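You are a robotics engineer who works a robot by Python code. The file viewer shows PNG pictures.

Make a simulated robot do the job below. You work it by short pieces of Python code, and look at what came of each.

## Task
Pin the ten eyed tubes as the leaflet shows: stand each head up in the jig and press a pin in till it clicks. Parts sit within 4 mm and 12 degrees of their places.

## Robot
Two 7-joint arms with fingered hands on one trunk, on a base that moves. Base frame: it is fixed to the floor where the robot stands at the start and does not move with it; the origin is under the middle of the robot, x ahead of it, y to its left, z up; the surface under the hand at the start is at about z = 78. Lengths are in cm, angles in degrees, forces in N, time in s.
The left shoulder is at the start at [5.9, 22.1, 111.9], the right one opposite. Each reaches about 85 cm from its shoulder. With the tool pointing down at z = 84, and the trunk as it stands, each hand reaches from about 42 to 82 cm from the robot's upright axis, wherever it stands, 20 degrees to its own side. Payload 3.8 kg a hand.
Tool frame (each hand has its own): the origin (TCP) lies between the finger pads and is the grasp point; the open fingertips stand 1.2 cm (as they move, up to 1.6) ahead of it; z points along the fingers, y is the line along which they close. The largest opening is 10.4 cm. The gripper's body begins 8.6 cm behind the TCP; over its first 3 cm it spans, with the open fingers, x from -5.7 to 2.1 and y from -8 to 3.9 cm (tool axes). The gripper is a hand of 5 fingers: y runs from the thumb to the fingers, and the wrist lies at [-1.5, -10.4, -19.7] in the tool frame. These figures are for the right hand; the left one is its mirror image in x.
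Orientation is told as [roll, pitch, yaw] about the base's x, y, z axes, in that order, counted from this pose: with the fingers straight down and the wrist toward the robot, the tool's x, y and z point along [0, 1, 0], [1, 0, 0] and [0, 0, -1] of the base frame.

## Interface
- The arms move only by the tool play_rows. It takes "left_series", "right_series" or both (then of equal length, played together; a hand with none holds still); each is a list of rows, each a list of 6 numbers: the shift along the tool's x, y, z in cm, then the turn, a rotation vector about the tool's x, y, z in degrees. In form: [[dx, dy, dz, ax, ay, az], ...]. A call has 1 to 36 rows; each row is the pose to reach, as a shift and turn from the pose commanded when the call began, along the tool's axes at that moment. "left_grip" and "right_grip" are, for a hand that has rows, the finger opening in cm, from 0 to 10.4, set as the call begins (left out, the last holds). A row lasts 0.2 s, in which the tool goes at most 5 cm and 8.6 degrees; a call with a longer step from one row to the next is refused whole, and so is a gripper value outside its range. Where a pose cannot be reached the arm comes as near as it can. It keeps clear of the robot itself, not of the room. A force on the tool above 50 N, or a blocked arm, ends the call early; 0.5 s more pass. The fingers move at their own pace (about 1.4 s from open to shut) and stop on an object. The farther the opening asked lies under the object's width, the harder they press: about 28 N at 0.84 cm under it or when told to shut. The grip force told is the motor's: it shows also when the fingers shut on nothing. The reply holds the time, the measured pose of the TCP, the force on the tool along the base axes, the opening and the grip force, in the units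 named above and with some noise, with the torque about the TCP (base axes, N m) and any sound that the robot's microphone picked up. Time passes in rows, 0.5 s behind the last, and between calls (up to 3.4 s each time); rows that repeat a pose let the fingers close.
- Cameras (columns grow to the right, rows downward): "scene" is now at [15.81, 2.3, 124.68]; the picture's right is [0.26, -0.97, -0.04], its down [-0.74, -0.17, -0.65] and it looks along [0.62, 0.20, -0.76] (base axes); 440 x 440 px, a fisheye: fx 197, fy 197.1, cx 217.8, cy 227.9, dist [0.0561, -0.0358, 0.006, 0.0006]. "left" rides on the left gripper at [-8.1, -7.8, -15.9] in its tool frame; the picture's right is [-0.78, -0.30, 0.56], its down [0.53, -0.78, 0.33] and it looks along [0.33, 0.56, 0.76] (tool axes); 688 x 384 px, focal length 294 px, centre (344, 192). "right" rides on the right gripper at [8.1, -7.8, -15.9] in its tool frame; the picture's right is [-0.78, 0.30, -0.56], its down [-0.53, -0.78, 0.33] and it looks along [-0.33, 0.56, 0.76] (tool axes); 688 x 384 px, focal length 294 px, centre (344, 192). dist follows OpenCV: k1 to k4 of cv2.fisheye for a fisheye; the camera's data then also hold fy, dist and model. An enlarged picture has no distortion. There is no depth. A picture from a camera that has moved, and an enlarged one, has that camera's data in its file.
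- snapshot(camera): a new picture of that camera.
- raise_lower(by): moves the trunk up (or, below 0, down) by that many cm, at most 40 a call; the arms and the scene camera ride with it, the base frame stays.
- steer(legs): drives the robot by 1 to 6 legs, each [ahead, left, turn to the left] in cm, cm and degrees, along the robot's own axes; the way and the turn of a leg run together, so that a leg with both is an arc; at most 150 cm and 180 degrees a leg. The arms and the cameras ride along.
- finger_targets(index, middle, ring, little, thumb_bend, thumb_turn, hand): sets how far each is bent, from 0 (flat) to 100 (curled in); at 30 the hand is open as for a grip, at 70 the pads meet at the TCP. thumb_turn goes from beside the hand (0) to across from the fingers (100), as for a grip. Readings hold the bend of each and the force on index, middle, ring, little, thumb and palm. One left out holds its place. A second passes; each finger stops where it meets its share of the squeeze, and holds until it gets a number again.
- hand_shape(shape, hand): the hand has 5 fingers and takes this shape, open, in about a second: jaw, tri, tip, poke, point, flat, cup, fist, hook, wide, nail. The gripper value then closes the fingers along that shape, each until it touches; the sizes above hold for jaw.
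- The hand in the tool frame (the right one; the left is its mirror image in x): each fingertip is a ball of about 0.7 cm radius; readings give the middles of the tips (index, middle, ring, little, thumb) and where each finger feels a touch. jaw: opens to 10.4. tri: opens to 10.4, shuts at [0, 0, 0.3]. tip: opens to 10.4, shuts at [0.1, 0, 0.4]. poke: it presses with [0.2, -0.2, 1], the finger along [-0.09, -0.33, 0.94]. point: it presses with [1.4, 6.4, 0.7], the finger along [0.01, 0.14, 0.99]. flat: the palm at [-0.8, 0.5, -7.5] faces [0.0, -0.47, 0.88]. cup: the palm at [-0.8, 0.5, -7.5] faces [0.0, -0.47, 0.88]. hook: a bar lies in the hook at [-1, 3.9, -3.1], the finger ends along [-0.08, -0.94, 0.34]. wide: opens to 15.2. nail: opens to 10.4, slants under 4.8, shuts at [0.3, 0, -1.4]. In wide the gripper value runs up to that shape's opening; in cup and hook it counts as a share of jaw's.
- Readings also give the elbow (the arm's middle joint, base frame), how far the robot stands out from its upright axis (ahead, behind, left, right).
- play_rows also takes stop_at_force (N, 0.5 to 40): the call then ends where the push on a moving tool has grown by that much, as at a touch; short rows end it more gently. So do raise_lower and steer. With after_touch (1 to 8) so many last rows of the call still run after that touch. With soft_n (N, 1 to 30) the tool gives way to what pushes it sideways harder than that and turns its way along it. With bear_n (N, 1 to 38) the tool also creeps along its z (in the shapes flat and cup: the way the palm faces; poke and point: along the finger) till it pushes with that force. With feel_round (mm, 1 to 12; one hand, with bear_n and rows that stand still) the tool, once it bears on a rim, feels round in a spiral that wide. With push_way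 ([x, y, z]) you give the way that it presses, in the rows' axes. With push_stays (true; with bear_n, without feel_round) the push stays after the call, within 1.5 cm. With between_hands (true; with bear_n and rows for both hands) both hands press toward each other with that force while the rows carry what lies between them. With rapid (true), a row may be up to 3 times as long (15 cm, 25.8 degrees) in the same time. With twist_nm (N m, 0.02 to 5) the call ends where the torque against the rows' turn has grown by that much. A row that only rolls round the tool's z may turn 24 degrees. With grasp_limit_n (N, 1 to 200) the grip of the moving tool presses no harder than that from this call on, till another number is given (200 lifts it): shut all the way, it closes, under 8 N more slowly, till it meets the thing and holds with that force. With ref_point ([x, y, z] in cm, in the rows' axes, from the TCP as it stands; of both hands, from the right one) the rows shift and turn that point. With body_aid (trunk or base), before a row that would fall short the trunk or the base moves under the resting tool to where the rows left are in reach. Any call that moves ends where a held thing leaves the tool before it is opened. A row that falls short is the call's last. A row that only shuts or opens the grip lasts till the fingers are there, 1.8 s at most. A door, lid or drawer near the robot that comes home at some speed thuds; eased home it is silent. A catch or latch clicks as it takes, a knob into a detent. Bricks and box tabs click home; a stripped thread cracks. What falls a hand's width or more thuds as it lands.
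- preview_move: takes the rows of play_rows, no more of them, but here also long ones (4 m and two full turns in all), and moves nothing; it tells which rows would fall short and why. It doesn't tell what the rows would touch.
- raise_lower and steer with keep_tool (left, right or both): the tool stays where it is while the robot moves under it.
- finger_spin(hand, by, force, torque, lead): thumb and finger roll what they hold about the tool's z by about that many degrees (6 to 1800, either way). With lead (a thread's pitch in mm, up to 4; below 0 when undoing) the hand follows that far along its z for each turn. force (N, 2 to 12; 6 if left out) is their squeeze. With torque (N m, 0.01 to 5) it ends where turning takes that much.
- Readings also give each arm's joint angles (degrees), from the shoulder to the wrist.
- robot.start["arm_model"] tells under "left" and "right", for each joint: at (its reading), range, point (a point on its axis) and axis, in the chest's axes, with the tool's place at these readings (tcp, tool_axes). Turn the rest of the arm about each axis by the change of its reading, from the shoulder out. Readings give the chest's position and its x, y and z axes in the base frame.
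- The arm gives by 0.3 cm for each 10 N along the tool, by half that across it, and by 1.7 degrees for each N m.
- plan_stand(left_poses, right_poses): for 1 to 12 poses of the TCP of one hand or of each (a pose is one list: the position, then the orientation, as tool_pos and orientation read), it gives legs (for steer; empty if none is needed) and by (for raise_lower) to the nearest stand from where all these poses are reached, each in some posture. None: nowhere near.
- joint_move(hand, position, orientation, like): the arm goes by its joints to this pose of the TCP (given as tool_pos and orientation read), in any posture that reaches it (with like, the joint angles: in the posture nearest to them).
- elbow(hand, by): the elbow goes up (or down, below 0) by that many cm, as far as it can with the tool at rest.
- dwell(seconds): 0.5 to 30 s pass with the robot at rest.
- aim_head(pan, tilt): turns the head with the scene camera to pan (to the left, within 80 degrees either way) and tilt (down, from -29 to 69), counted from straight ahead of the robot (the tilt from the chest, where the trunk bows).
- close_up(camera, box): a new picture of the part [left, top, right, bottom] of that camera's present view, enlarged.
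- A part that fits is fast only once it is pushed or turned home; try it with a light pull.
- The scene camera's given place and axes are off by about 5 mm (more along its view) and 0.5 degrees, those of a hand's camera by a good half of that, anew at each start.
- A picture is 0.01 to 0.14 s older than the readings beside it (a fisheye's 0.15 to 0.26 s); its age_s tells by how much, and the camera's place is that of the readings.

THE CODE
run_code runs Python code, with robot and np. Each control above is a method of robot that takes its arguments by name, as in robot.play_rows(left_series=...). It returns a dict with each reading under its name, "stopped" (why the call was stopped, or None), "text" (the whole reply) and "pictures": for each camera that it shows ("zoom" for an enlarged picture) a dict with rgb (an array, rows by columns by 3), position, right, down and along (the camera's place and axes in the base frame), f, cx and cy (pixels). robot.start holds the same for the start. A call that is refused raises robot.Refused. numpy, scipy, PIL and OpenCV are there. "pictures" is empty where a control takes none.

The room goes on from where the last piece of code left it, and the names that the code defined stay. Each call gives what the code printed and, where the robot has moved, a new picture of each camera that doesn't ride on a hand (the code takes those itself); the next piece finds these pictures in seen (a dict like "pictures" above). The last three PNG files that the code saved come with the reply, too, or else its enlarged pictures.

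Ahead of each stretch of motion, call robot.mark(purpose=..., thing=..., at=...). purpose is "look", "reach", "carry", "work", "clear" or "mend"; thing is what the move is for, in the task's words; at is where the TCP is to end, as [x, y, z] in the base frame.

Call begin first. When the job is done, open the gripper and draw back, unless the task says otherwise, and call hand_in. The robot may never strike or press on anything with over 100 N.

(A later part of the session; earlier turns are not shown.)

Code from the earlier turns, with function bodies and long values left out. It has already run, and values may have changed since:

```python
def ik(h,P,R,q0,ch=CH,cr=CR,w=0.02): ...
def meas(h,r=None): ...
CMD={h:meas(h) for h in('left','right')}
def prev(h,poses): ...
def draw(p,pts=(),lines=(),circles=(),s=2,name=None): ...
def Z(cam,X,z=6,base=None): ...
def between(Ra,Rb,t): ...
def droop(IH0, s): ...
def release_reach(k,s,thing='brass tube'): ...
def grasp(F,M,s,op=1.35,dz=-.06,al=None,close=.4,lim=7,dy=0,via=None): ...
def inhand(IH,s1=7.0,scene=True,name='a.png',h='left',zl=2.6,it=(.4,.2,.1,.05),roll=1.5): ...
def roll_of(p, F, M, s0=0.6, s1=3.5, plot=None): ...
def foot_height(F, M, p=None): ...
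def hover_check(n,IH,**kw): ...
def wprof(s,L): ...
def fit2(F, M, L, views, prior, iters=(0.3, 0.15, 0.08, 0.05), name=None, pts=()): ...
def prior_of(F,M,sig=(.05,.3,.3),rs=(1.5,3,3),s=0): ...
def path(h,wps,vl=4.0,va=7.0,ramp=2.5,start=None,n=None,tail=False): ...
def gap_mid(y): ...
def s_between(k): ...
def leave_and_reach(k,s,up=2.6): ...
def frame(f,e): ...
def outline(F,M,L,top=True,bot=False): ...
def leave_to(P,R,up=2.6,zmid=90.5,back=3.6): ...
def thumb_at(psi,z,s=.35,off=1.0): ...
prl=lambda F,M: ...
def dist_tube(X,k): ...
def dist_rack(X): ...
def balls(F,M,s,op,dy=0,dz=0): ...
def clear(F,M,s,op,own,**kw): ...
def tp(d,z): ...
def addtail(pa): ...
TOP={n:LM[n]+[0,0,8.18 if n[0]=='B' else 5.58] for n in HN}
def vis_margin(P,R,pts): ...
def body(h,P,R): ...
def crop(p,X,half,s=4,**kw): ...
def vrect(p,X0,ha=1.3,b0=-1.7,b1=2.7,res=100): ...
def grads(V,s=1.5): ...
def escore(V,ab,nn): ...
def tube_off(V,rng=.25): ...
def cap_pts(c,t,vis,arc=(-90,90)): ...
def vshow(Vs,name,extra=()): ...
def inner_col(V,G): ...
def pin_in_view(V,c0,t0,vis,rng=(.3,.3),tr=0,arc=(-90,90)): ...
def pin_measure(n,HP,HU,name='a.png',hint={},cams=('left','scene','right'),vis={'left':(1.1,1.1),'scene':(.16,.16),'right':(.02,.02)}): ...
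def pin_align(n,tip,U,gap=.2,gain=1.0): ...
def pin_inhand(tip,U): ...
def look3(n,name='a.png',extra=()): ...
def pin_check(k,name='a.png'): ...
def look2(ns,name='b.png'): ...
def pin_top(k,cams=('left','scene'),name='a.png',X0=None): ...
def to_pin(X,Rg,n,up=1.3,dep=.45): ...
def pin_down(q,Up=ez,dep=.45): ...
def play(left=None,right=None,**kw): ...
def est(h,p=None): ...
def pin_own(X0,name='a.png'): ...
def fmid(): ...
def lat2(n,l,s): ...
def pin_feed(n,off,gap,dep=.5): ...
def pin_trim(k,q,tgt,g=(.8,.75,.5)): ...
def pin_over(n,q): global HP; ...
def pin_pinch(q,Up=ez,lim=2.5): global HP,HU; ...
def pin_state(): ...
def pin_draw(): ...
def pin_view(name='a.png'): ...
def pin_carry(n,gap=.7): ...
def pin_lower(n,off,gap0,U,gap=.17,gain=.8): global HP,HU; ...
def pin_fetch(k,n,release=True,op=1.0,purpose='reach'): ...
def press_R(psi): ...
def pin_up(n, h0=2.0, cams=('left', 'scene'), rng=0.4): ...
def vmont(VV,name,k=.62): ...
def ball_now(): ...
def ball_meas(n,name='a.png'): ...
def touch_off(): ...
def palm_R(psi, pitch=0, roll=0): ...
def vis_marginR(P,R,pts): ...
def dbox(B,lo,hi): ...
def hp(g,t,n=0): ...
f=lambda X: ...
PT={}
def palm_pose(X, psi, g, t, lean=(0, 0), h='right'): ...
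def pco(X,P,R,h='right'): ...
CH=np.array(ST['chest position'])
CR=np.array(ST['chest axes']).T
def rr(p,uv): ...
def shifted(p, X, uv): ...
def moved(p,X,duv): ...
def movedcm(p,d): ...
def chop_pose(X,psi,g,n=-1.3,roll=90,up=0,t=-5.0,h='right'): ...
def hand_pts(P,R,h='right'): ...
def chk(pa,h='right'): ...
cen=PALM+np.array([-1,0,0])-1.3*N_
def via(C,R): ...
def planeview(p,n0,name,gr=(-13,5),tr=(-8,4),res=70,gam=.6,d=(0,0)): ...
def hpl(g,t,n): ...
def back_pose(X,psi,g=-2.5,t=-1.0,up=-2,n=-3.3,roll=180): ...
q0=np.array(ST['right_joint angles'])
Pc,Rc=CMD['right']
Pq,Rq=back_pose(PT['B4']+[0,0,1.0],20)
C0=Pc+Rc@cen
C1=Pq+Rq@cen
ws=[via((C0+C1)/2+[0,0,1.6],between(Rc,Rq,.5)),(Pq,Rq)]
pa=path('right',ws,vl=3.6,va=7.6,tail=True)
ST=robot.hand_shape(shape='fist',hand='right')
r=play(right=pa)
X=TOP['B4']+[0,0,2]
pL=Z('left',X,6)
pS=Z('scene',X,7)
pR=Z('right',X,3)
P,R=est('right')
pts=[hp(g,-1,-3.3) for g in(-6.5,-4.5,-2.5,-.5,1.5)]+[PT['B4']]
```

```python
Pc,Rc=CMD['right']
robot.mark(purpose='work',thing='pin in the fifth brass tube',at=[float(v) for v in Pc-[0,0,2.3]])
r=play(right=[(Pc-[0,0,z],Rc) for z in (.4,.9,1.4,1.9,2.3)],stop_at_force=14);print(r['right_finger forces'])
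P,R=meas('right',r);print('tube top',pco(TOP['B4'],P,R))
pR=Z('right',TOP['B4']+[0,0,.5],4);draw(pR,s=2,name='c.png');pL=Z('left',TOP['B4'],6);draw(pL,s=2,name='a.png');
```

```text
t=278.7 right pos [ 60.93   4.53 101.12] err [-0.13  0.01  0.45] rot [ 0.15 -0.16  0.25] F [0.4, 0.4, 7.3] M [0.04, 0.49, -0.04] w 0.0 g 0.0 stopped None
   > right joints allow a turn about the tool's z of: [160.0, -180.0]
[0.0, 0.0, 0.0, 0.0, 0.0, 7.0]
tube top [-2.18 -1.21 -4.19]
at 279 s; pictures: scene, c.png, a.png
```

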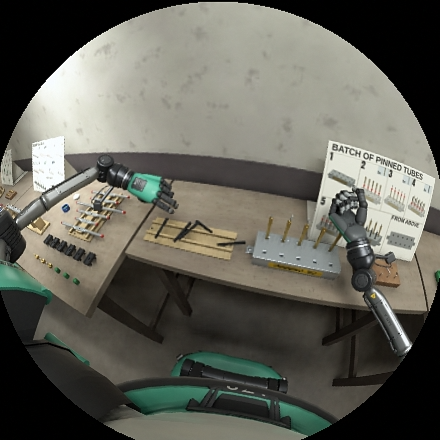

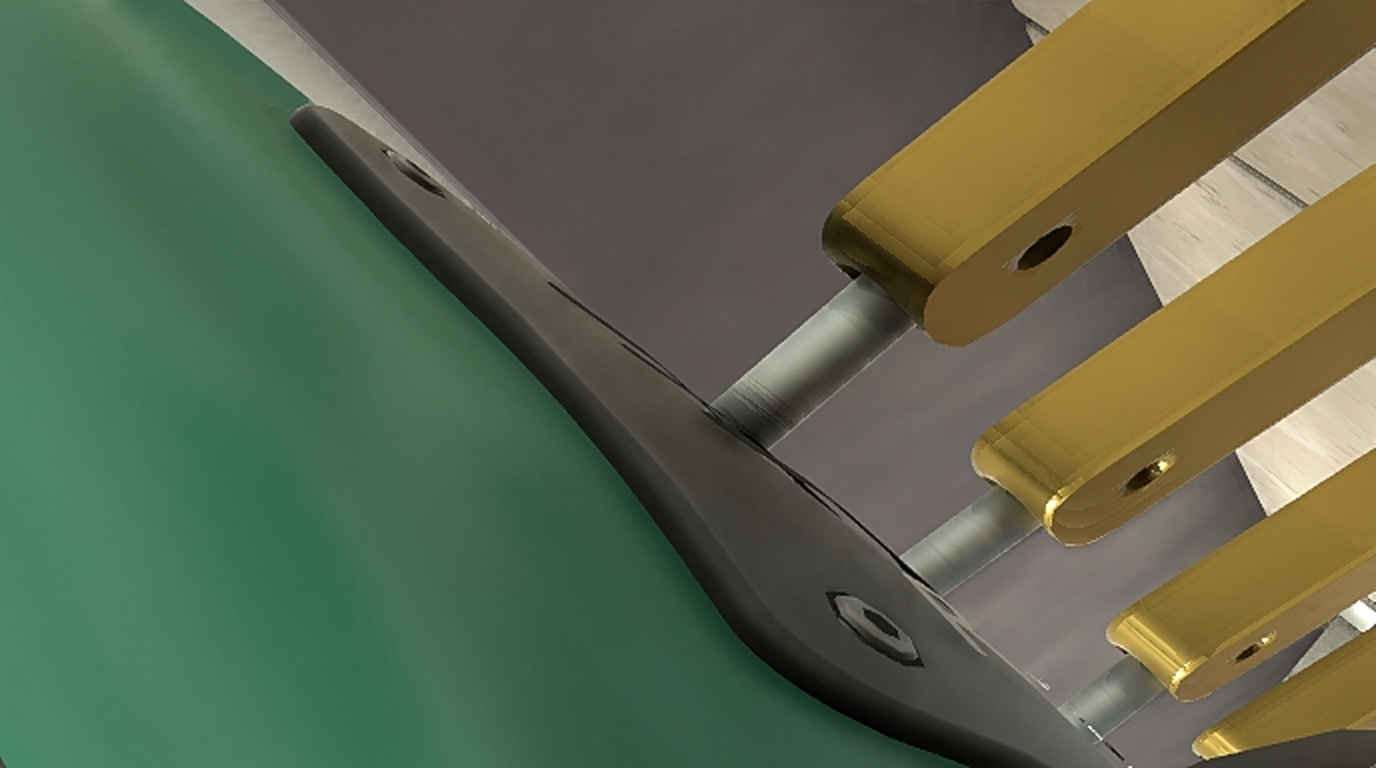

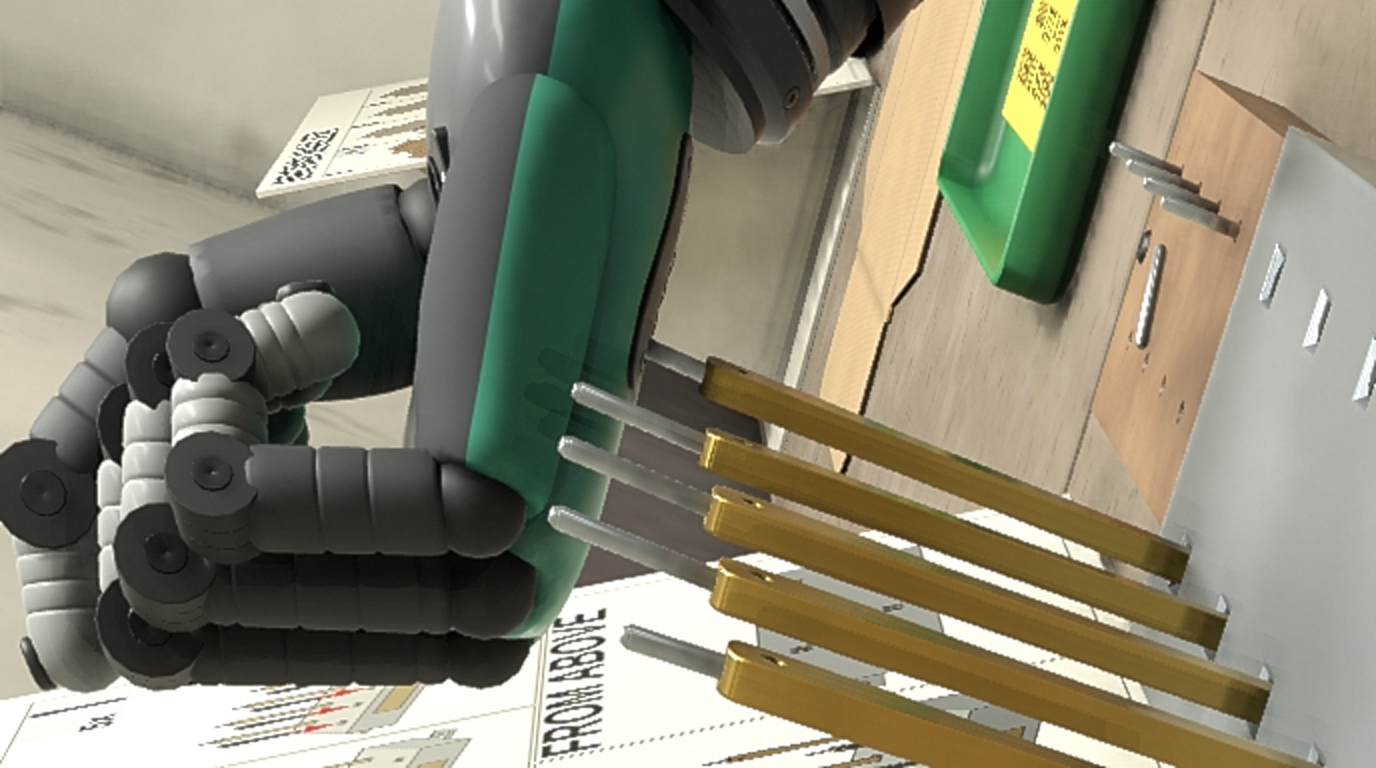

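```python
Pc,Rc=CMD['right']
r=play(right=[(Pc-[0,0,z],Rc) for z in (.35,.7)],stop_at_force=14);print(r['right_finger forces'])
P,R=meas('right',r);print('tube top',pco(TOP['B4'],P,R))
pR=Z('right',TOP['B4']+[0,0,.5],4);draw(pR,s=2,name='c.png');
```

```text
t=279.5 right pos [ 61.03   4.52 100.67] err [-0.03  0.    0.7 ] rot [0.17 0.28 0.15] F [0.5, 0.0, 10.1] M [0.04, 0.61, -0.01] w 0.0 g 0.0 stopped None
   > right joints allow a turn about the tool's z of: [160.0, -180.0]
   > heard: snap
[0.1, 0.1, 0.0, 0.0, 0.0, 9.1]
tube top [-2.21 -1.21 -3.79]
at 280 s; pictures: scene, c.png
```

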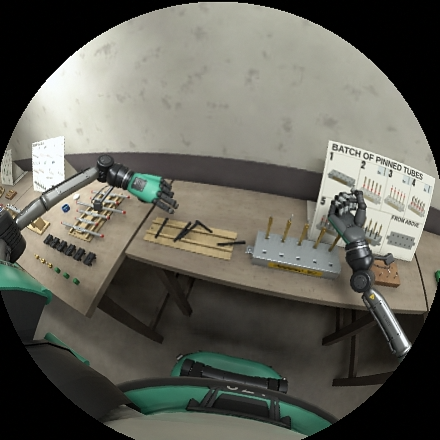

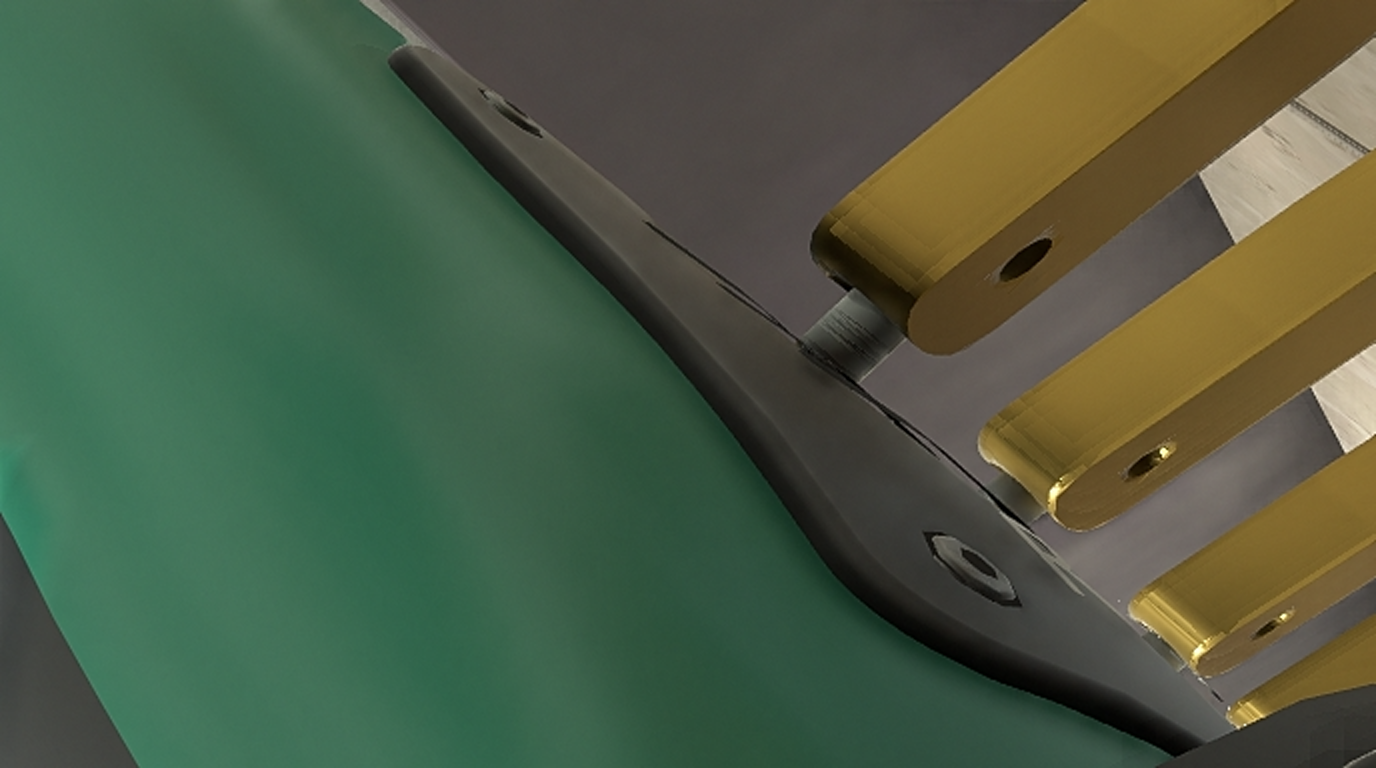

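```python
BG=(-2.3,-1.1)
def bpose(n,h,psi=20,g=None,t=None,d=(0,0),up=-2): return back_pose(TOP[n]+[d[0],d[1],h],psi,BG[0] if g is None else g,BG[1] if t is None else t,up=up)
Pc,Rc=CMD['right'];print(pco(TOP['B4'],Pc,Rc))
LEANS={'B3':(-.14,-.05),'B2':(-.1,.13),'B1':(-.1,-.17)}
ws=[bpose('B4',2.6),bpose('B4',3.4,d=(0,1.5)),bpose('B3',3.3,d=(-.1,-.7)),bpose('B3',2.8,d=LEANS['B3'])]
pa=path('right',ws,vl=1.8,tail=True)
robot.mark(purpose='reach',thing='pin in the fourth brass tube',at=[float(v) for v in pa[-1][0]])
r=play(right=pa);print(len(pa),r['right_finger forces'])
pR=Z('right',TOP['B3']+[0,-1,.5],2.2);draw(pR,s=2,name='c.png');pL=Z('left',TOP['B3'],6);draw(pL,s=2,name='a.png');
```

```text
[-2.3  -1.25 -3.06]
t=281.8 right pos [ 60.72   9.17 102.9 ] err [-0.24 -0.04 -0.09] rot [ 0.23 -0.13  0.1 ] F [-0.3, 0.4, 0.1] M [0.02, -0.02, 0.0] w 0.0 g 0.1 stopped None
   > right joints allow a turn about the tool's z of: [180.0, -170.0]
8 [0.1, 0.1, 0.1, 0.1, 0.1, 0.0]
at 282 s; pictures: scene, c.png, a.png
```

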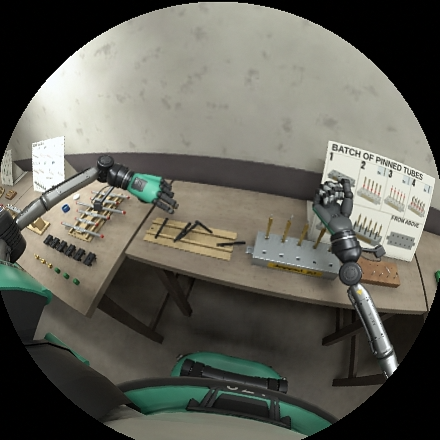

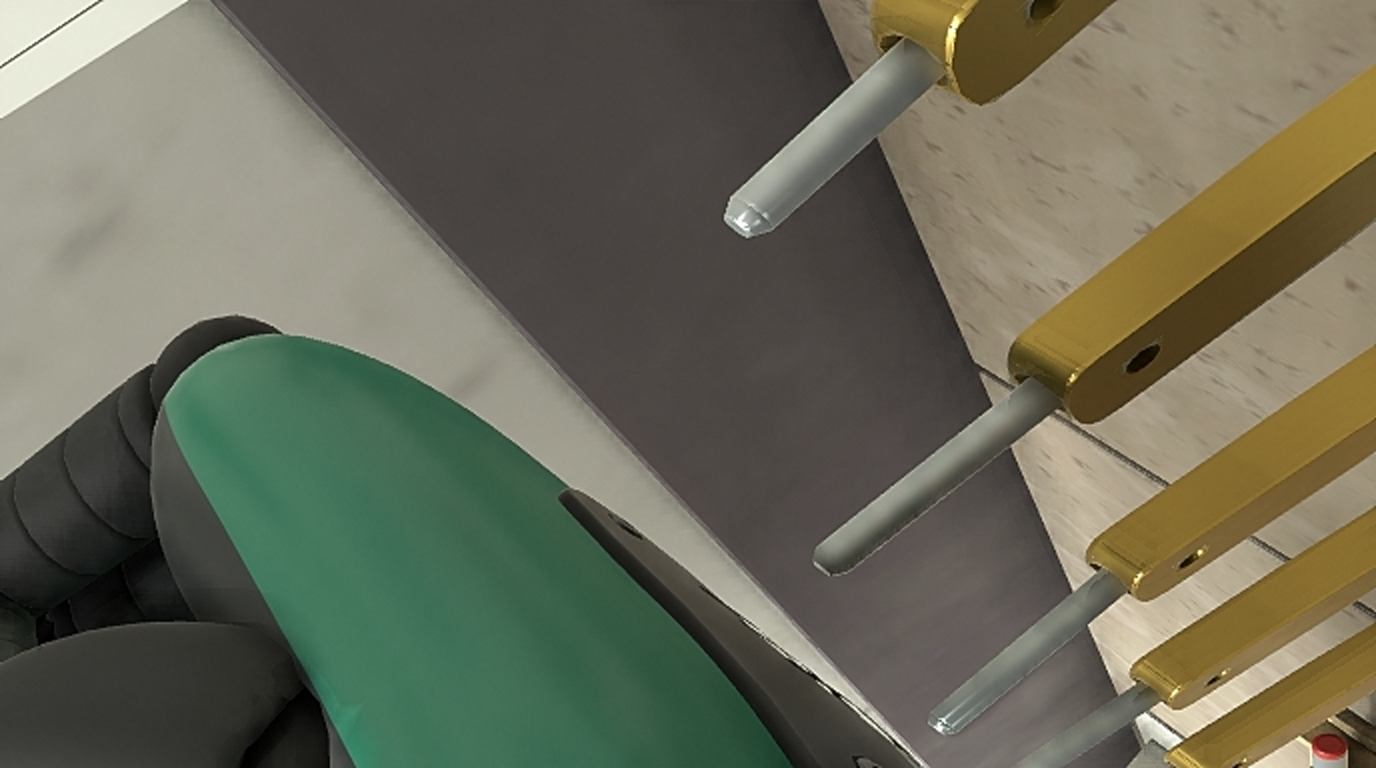

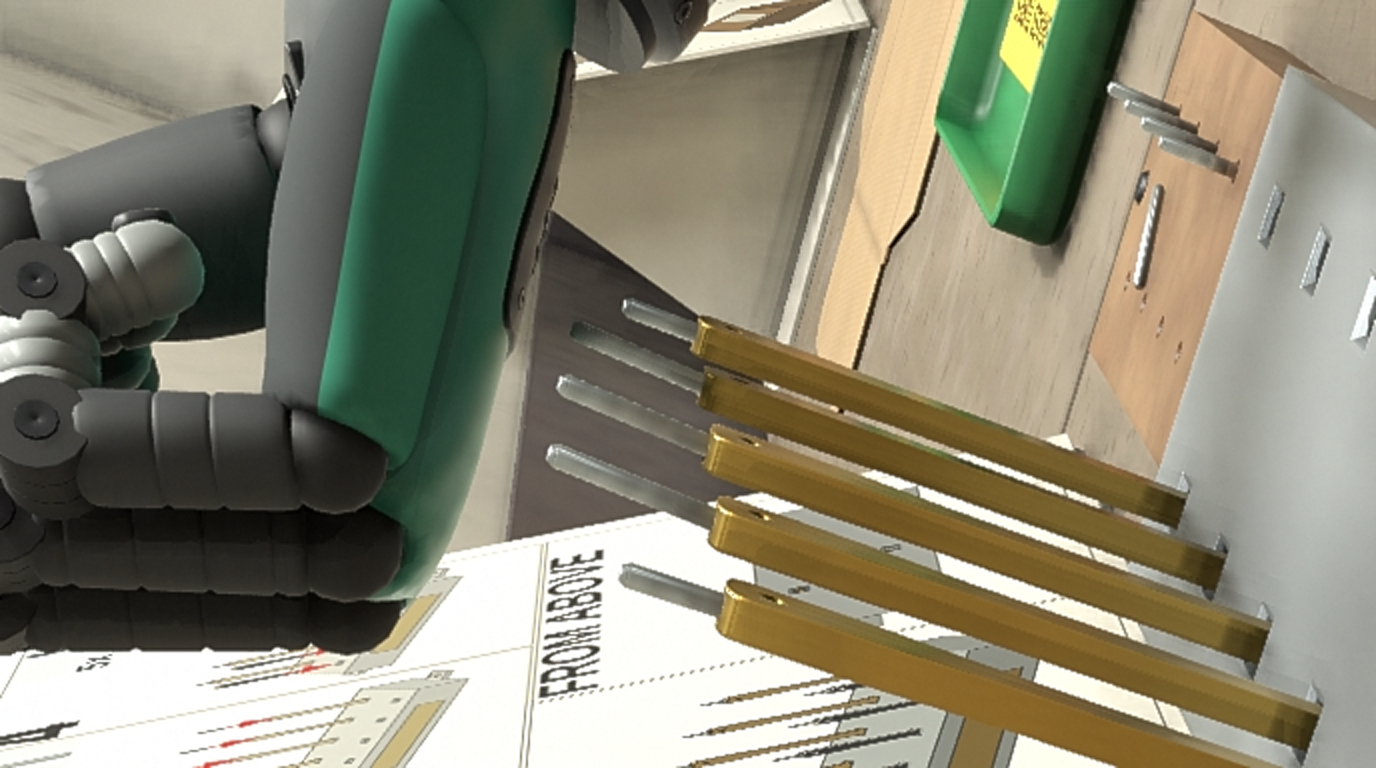

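```python
def press(n,lean=(0,0),h1=-.35,**kw):
    l=np.array(lean,float);hs=[(2.3,1),(1.75,.8),(1.25,.5),(.75,.3),(.3,.2),(-.1,.2),(h1,.2)]
    pa=[bpose(n,h,d=l*k,**kw) for h,k in hs]
    robot.mark(purpose='work',thing='pin in the '+('brass' if n[0]=='B' else 'black')+' tube',at=[float(v) for v in pa[-1][0]])
    r=play(right=pa,stop_at_force=18);P,R=meas('right',r);print(r['right_finger forces'],'tube top',pco(TOP[n],P,R));return r
r=press('B3',LEANS['B3'])
pR=Z('right',TOP['B3']+[0,0,.5],3);draw(pR,s=2,name='c.png');
```

```text
t=283.6 right pos [ 61.05   9.43 100.43] err [-0.02  0.18  0.59] rot [0.09 0.25 0.2 ] F [0.2, -0.2, 12.8] M [-0.02, 0.82, 0.02] w 0.0 g 0.2 stopped None
   > right joints allow a turn about the tool's z of: [150.0, -170.0]
   > heard: snap
[0.0, 0.0, 0.0, 0.0, 0.0, 14.8] tube top [-2.25 -0.91 -3.54]
at 284 s; pictures: scene, c.png
```

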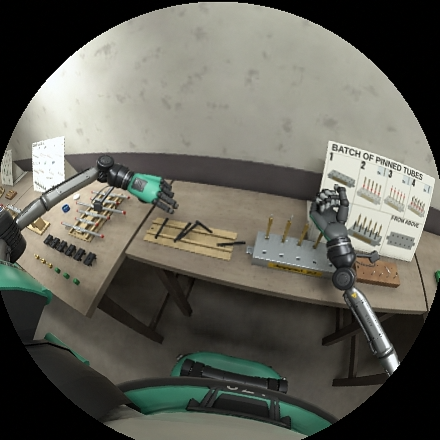

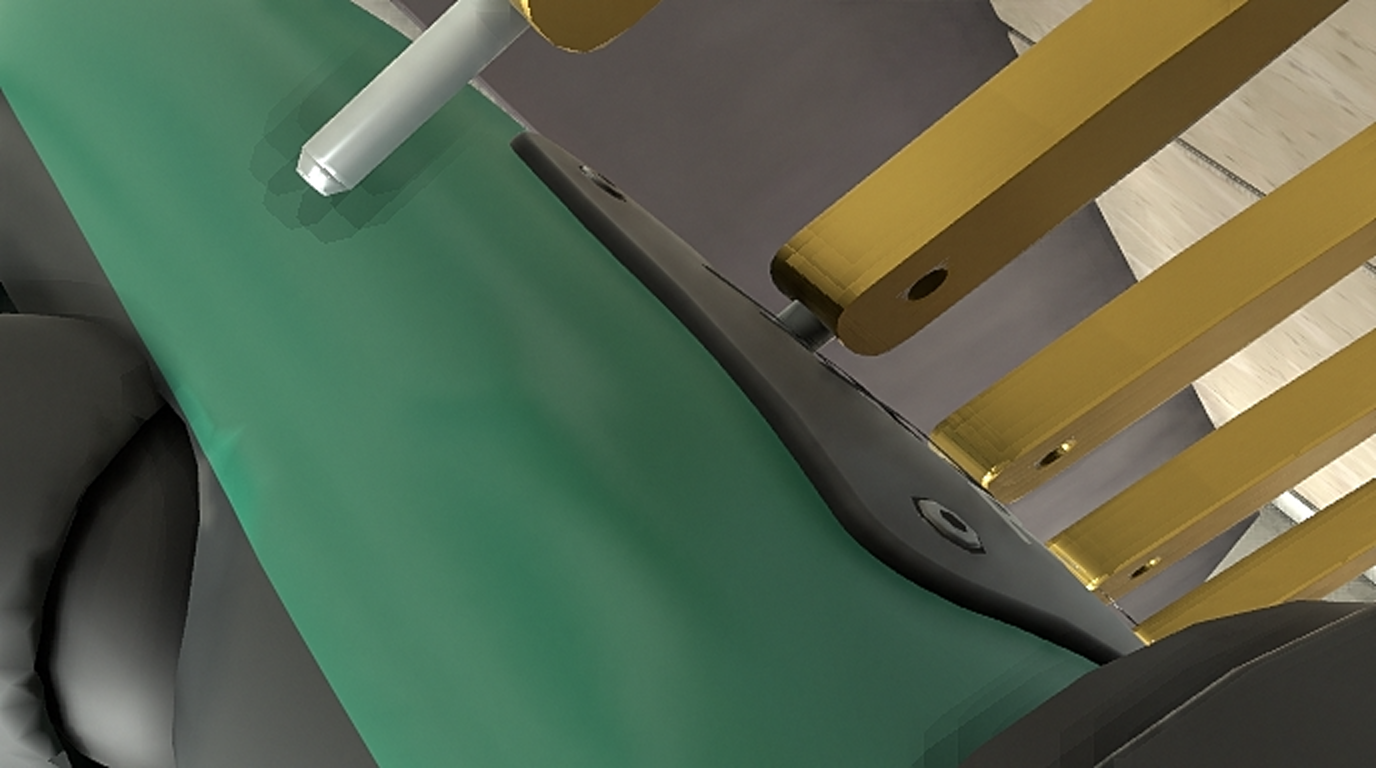

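```python
def hop(a,b,psa,psb,lean=(0,0),**kw):
    s=np.sign(TOP[b][1]-TOP[a][1])
    ws=[bpose(a,2.6,psi=psa,**kw),bpose(a,3.4,psi=.7*psa+.3*psb,d=(0,1.5*s),**kw),bpose(b,3.3,psi=psb,d=(0,-.7*s),**kw),bpose(b,2.8,psi=psb,d=lean,**kw)]
    pa=path('right',ws,vl=1.8)
    robot.mark(purpose='reach',thing='pin in the next '+('brass' if b[0]=='B' else 'black')+' tube',at=[float(v) for v in pa[-1][0]])
    r=play(right=pa);print(r['right_finger forces']);return r
BG=(-2.3,-1.15)
hop('B3','B2',20,10,LEANS['B2'])
pL=Z('left',TOP['B2'],6);draw(pL,s=2,name='a.png');pR=Z('right',TOP['B2']+[0,0,.5],3);draw(pR,s=2,name='c.png');
```

```text
t=285.2 right pos [ 61.07  12.76 103.06] err [ 0.02 -0.13  0.07] rot [ 0.14 -0.28 -0.15] F [0.6, 0.2, -0.1] M [0.0, 0.01, 0.0] w 0.0 g 0.0 stopped None
   > right joints allow a turn about the tool's z of: [190.0, -160.0]
[0.0, 0.0, 0.1, 0.0, 0.1, 0.0]
at 285 s; pictures: scene, a.png, c.png
```

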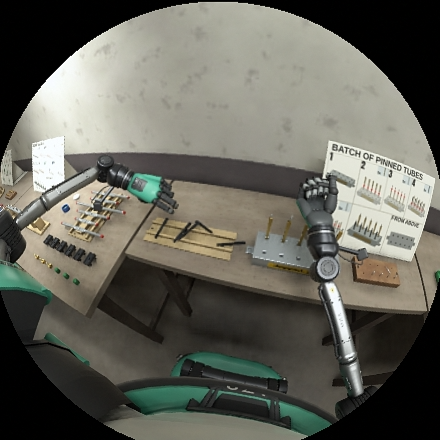

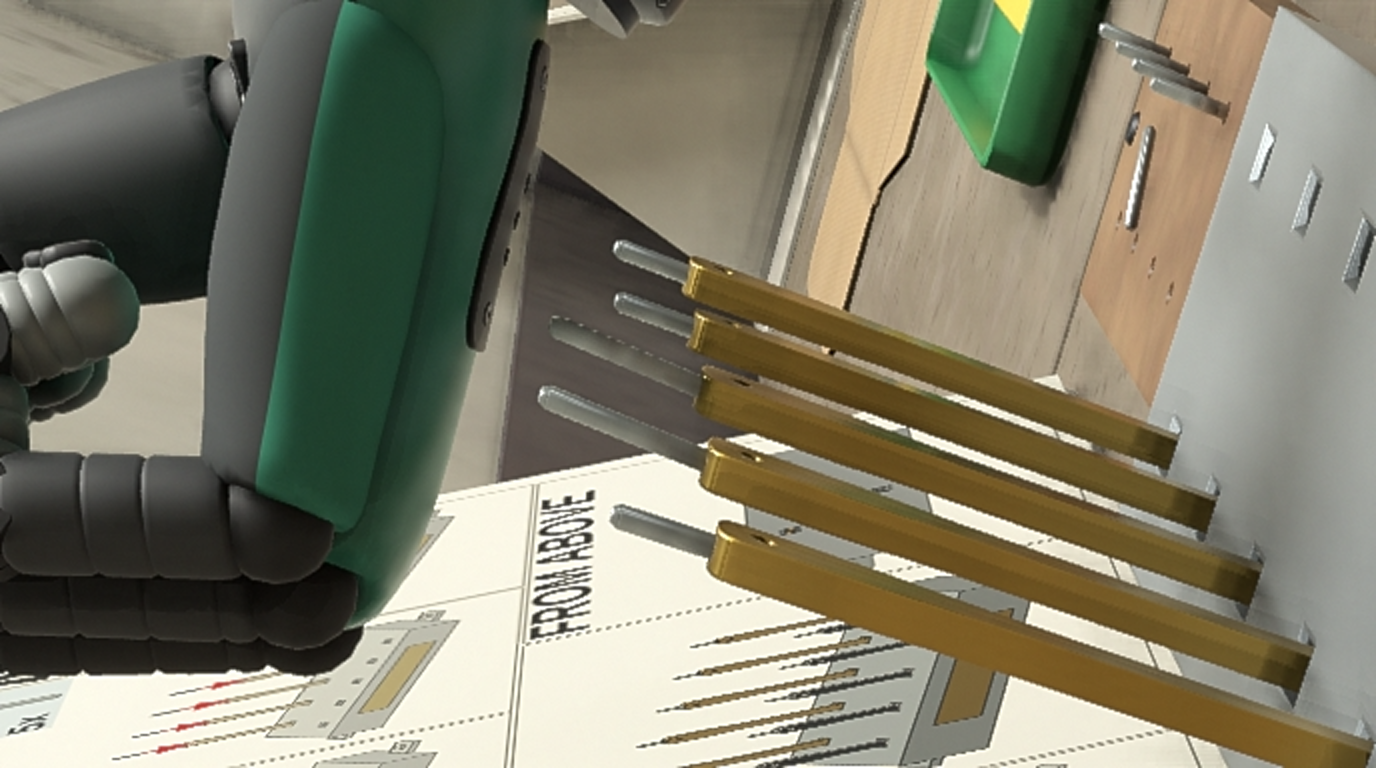

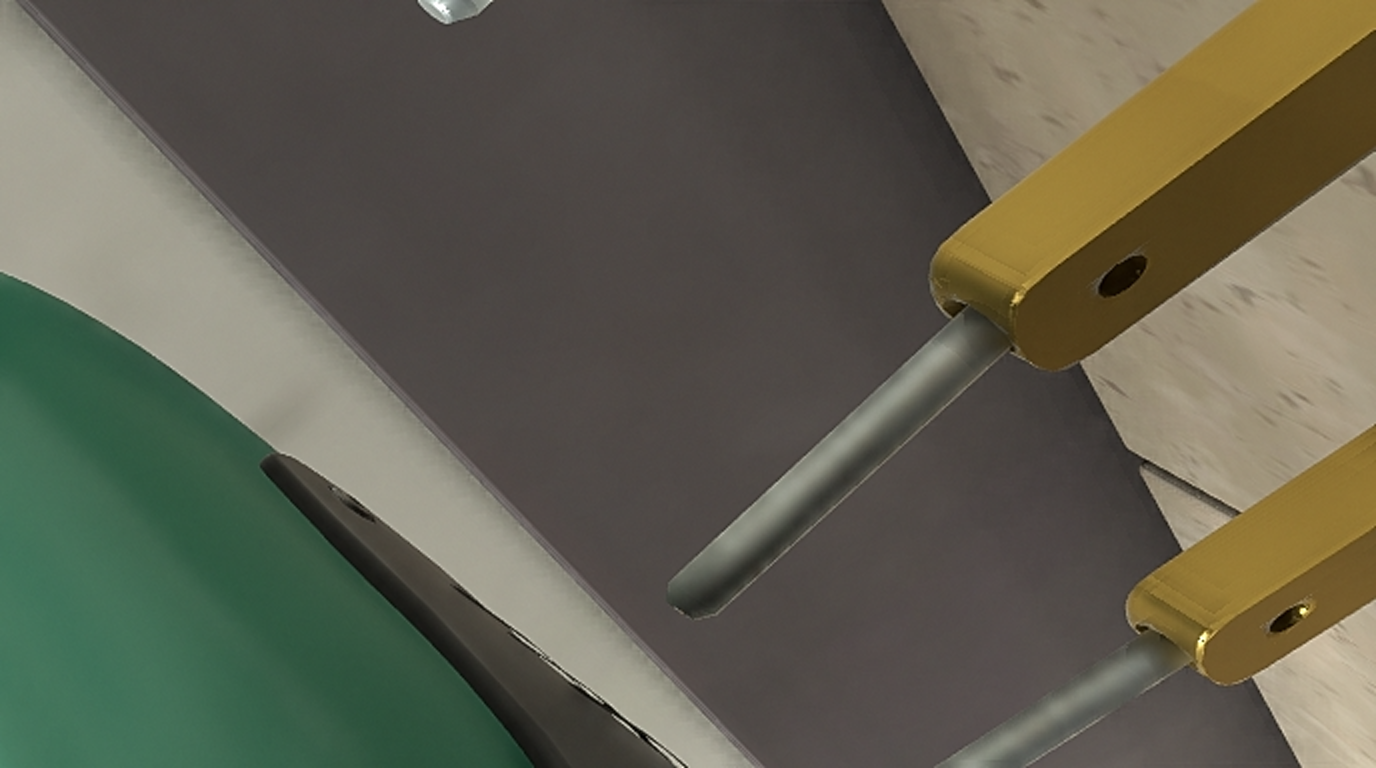

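```python
r=press('B2',LEANS['B2'],psi=10)
if 'snap' in str(r.get('heard')):
    hop('B2','B1',10,10,LEANS['B1'])
    pL=Z('left',TOP['B2'],6);draw(pL,s=2,name='a.png')
    if ST['right_finger forces'][5]<1:
        r=press('B1',LEANS['B1'],psi=10)
        pR=Z('right',TOP['B1']+[0,0,.5],3);draw(pR,s=2,name='c.png')
```

```text
t=287.2 right pos [ 61.13  12.76 101.28] err [0. 0. 0.] rot [0. 0. 0.] F [0.5, 0.7, 4.0] M [0.04, 0.27, -0.04] w 0.0 g 0.2 stopped stopped in row 7 (right hand): the force on the tool changed by as much as was asked; the commanded pose now lies on the row's line, as far along as the tool got
   > right joints allow a turn about the tool's z of: [180.0, -160.0]
   > stopped in row 7 (right hand): the force on the tool changed by as much as was asked; the commanded pose now lies on the row's line, as far along as the tool got
[0.0, 0.0, 0.0, 0.1, 0.0, 5.7] tube top [-2.12 -1.01 -4.44]
at 287 s; pictures: scene
```

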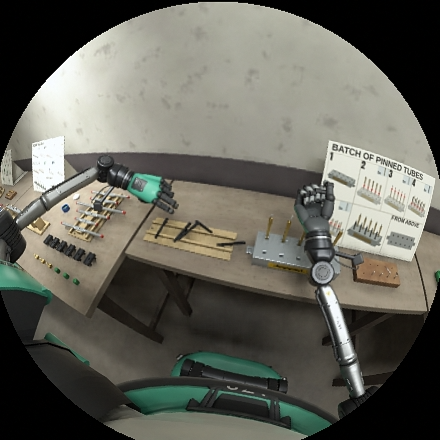

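```python
pL=Z('left',TOP['B2'],6);draw(pL,s=2,name='a.png');pR=Z('right',TOP['B2']+[0,0,.5],4);draw(pR,s=2,name='c.png');pS=Z('scene',TOP['B2']+[0,2,0],10);draw(pS,s=2,name='b.png');
```

```text
at 287 s; pictures: a.png, c.png, b.png
```

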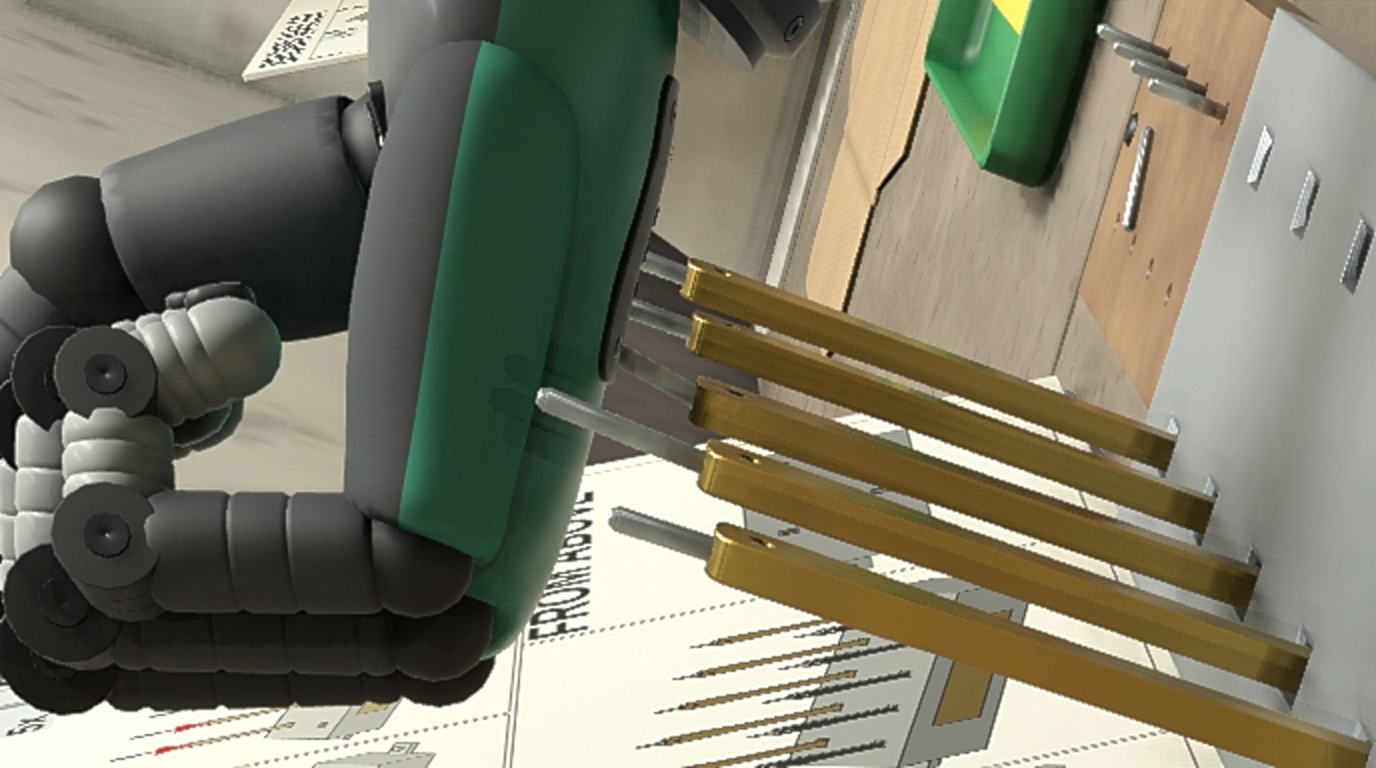

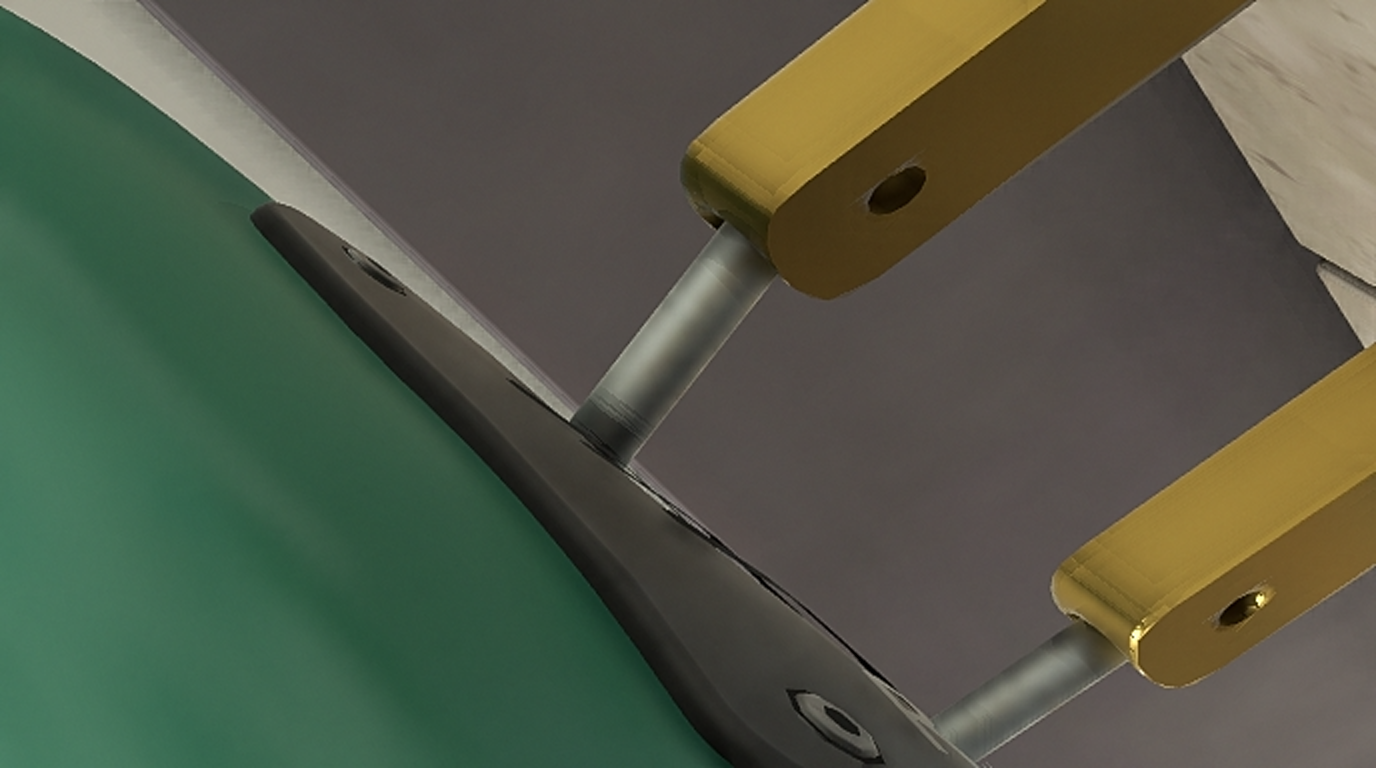

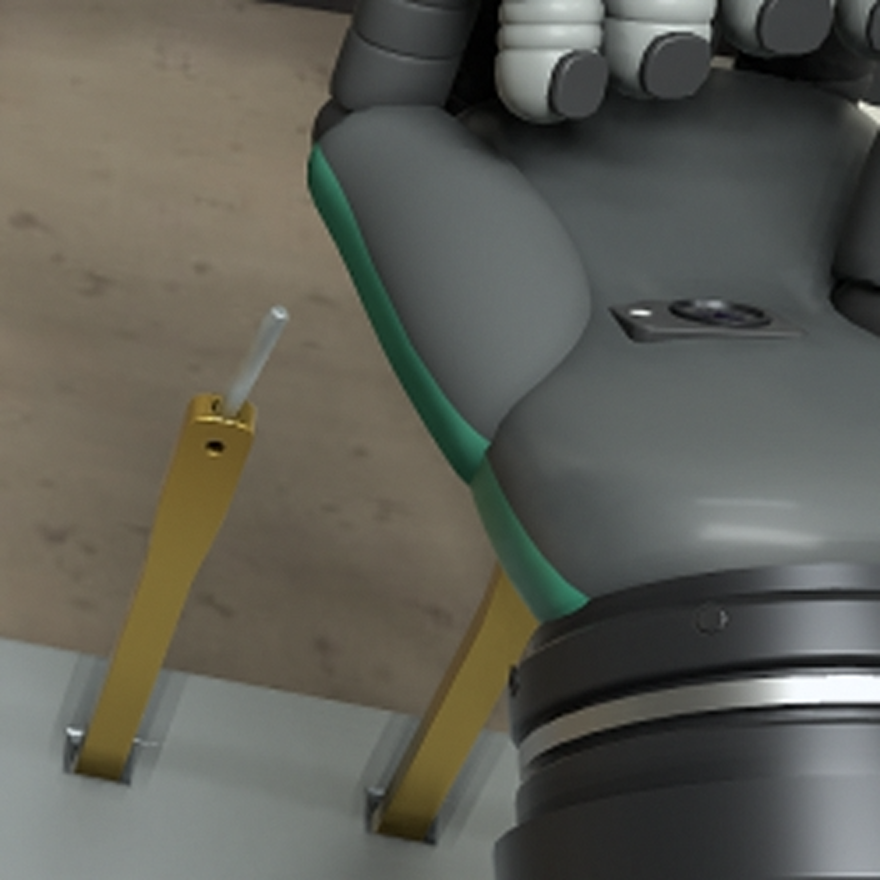

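```python
Pc,Rc=CMD['right'];CMD['right']=(Pc-[0,0,.22],Rc);Pc,Rc=CMD['right']
d=np.array([.5,-.24,0])
robot.mark(purpose='mend',thing='cocked pin in the third brass tube',at=[float(v) for v in Pc+d])
r=play(right=[(Pc+d*k,Rc) for k in (.3,.7,1)],stop_at_force=12);print(r['right_finger forces'])
pL=Z('left',TOP['B2'],6);draw(pL,s=2,name='a.png');pR=Z('right',TOP['B2']+[0,0,.5],4);draw(pR,s=2,name='c.png');
```

```text
t=288.1 right pos [ 61.55  12.42 101.11] err [-0.08 -0.1   0.05] rot [-0.24 -0.65  0.1 ] F [-0.1, -0.3, 3.2] M [-0.01, 0.16, -0.03] w 0.0 g 0.0 stopped None
   > right joints allow a turn about the tool's z of: [180.0, -160.0]
[0.0, 0.1, 0.1, 0.1, 0.1, 3.3]
at 288 s; pictures: scene, a.png, c.png
```

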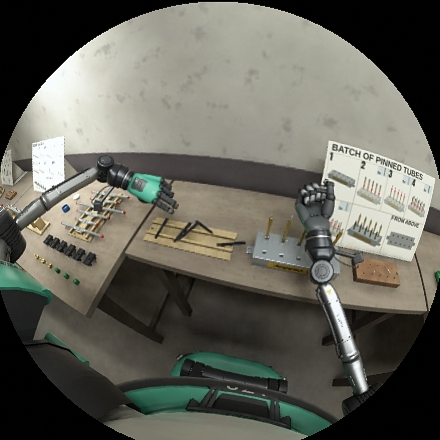

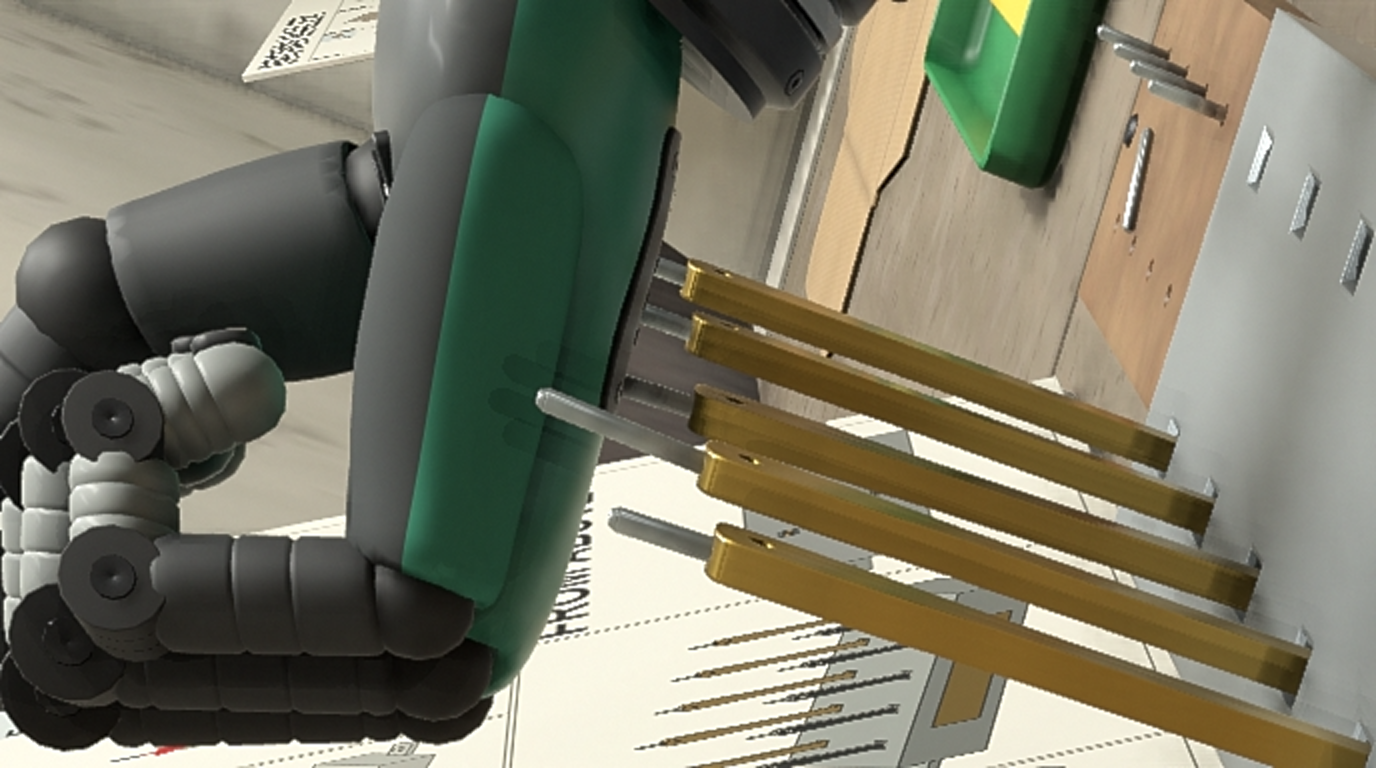

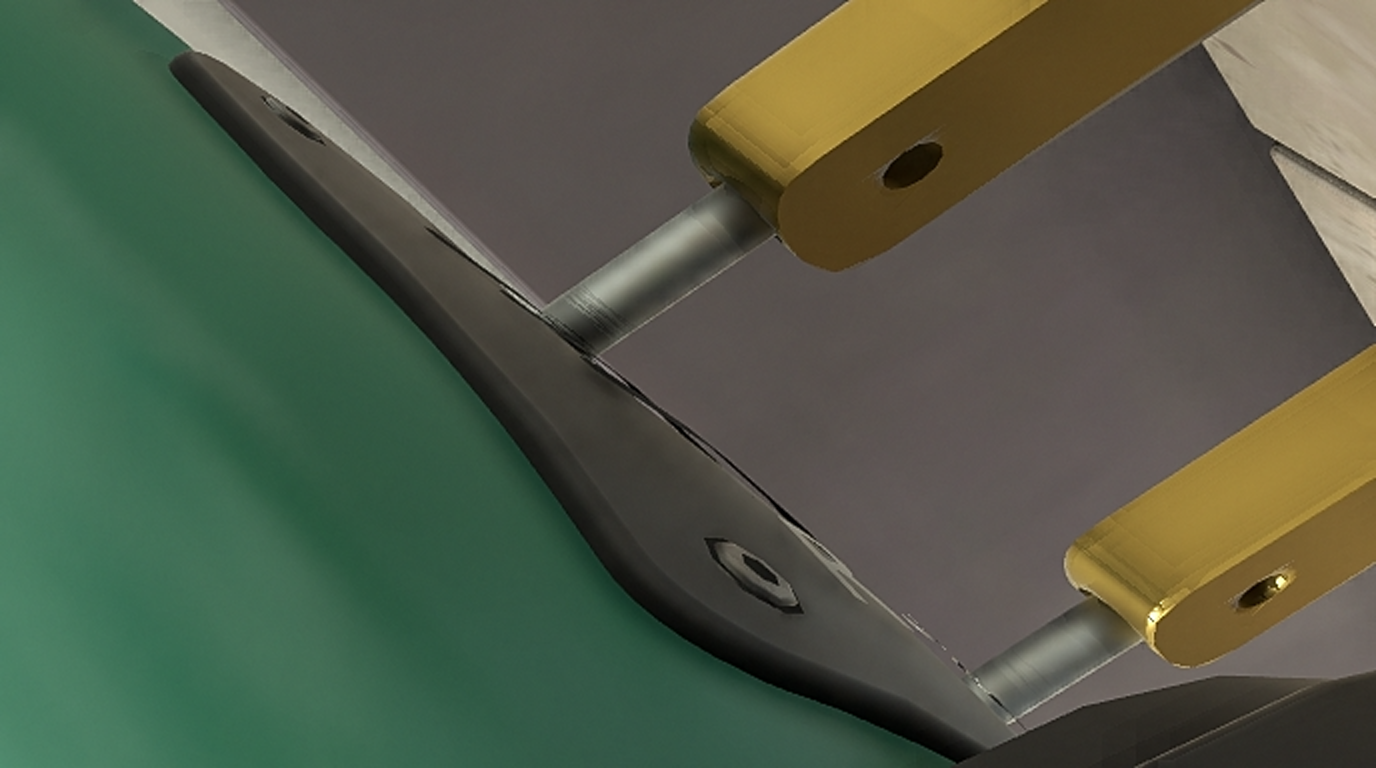

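```python
Pc,Rc=CMD['right'];print(pco(TOP['B2'],Pc,Rc))
robot.mark(purpose='work',thing='pin in the third brass tube',at=[float(v) for v in Pc-[0,0,1.3]])
r=play(right=[(Pc+np.array([-.06,.03,-1.3])*k,Rc) for k in (.35,.72,1)],stop_at_force=16);print(r['right_finger forces'])
P,R=meas('right',r);print(pco(TOP['B2'],P,R))
pR=Z('right',TOP['B2']+[0,0,.5],4);draw(pR,s=2,name='c.png');
def lean_of(n,cams=('left','scene'),name='b.png'):
    Vs=look2([n],name)
pS=Z('scene',TOP['B1']+[0,0,.6],12)
VV=[vrect(Z(c,TOP['B1']+[0,0,.6],12 if c=='scene' else 6),TOP['B1']) for c in ('left','scene')]
for V in VV: grads(V,2);tube_off(V)
vshow(VV,'b.png');print([V['off'] for V in VV],[V['a'] for V in VV])
```

```text
[-2.58 -1.33 -4.25]
t=289.4 right pos [ 61.45  12.54 100.36] err [-0.12 -0.01  0.6 ] rot [-0.15 -0.13  0.2 ] F [0.1, 0.1, 13.1] M [0.14, 0.82, -0.01] w 0.0 g 0.0 stopped None
   > right joints allow a turn about the tool's z of: [160.0, -150.0]
   > heard: snap
[0.0, 0.1, 0.0, 0.1, 0.0, 14.6]
[-2.45 -1.34 -3.52]
[np.float64(-0.10749999999999987), np.float64(0.022500000000000242)] [array([-0.98, -0.17,  0.  ]), array([-0.2 , -0.98,  0.  ])]
at 289 s; pictures: scene, c.png, b.png
```

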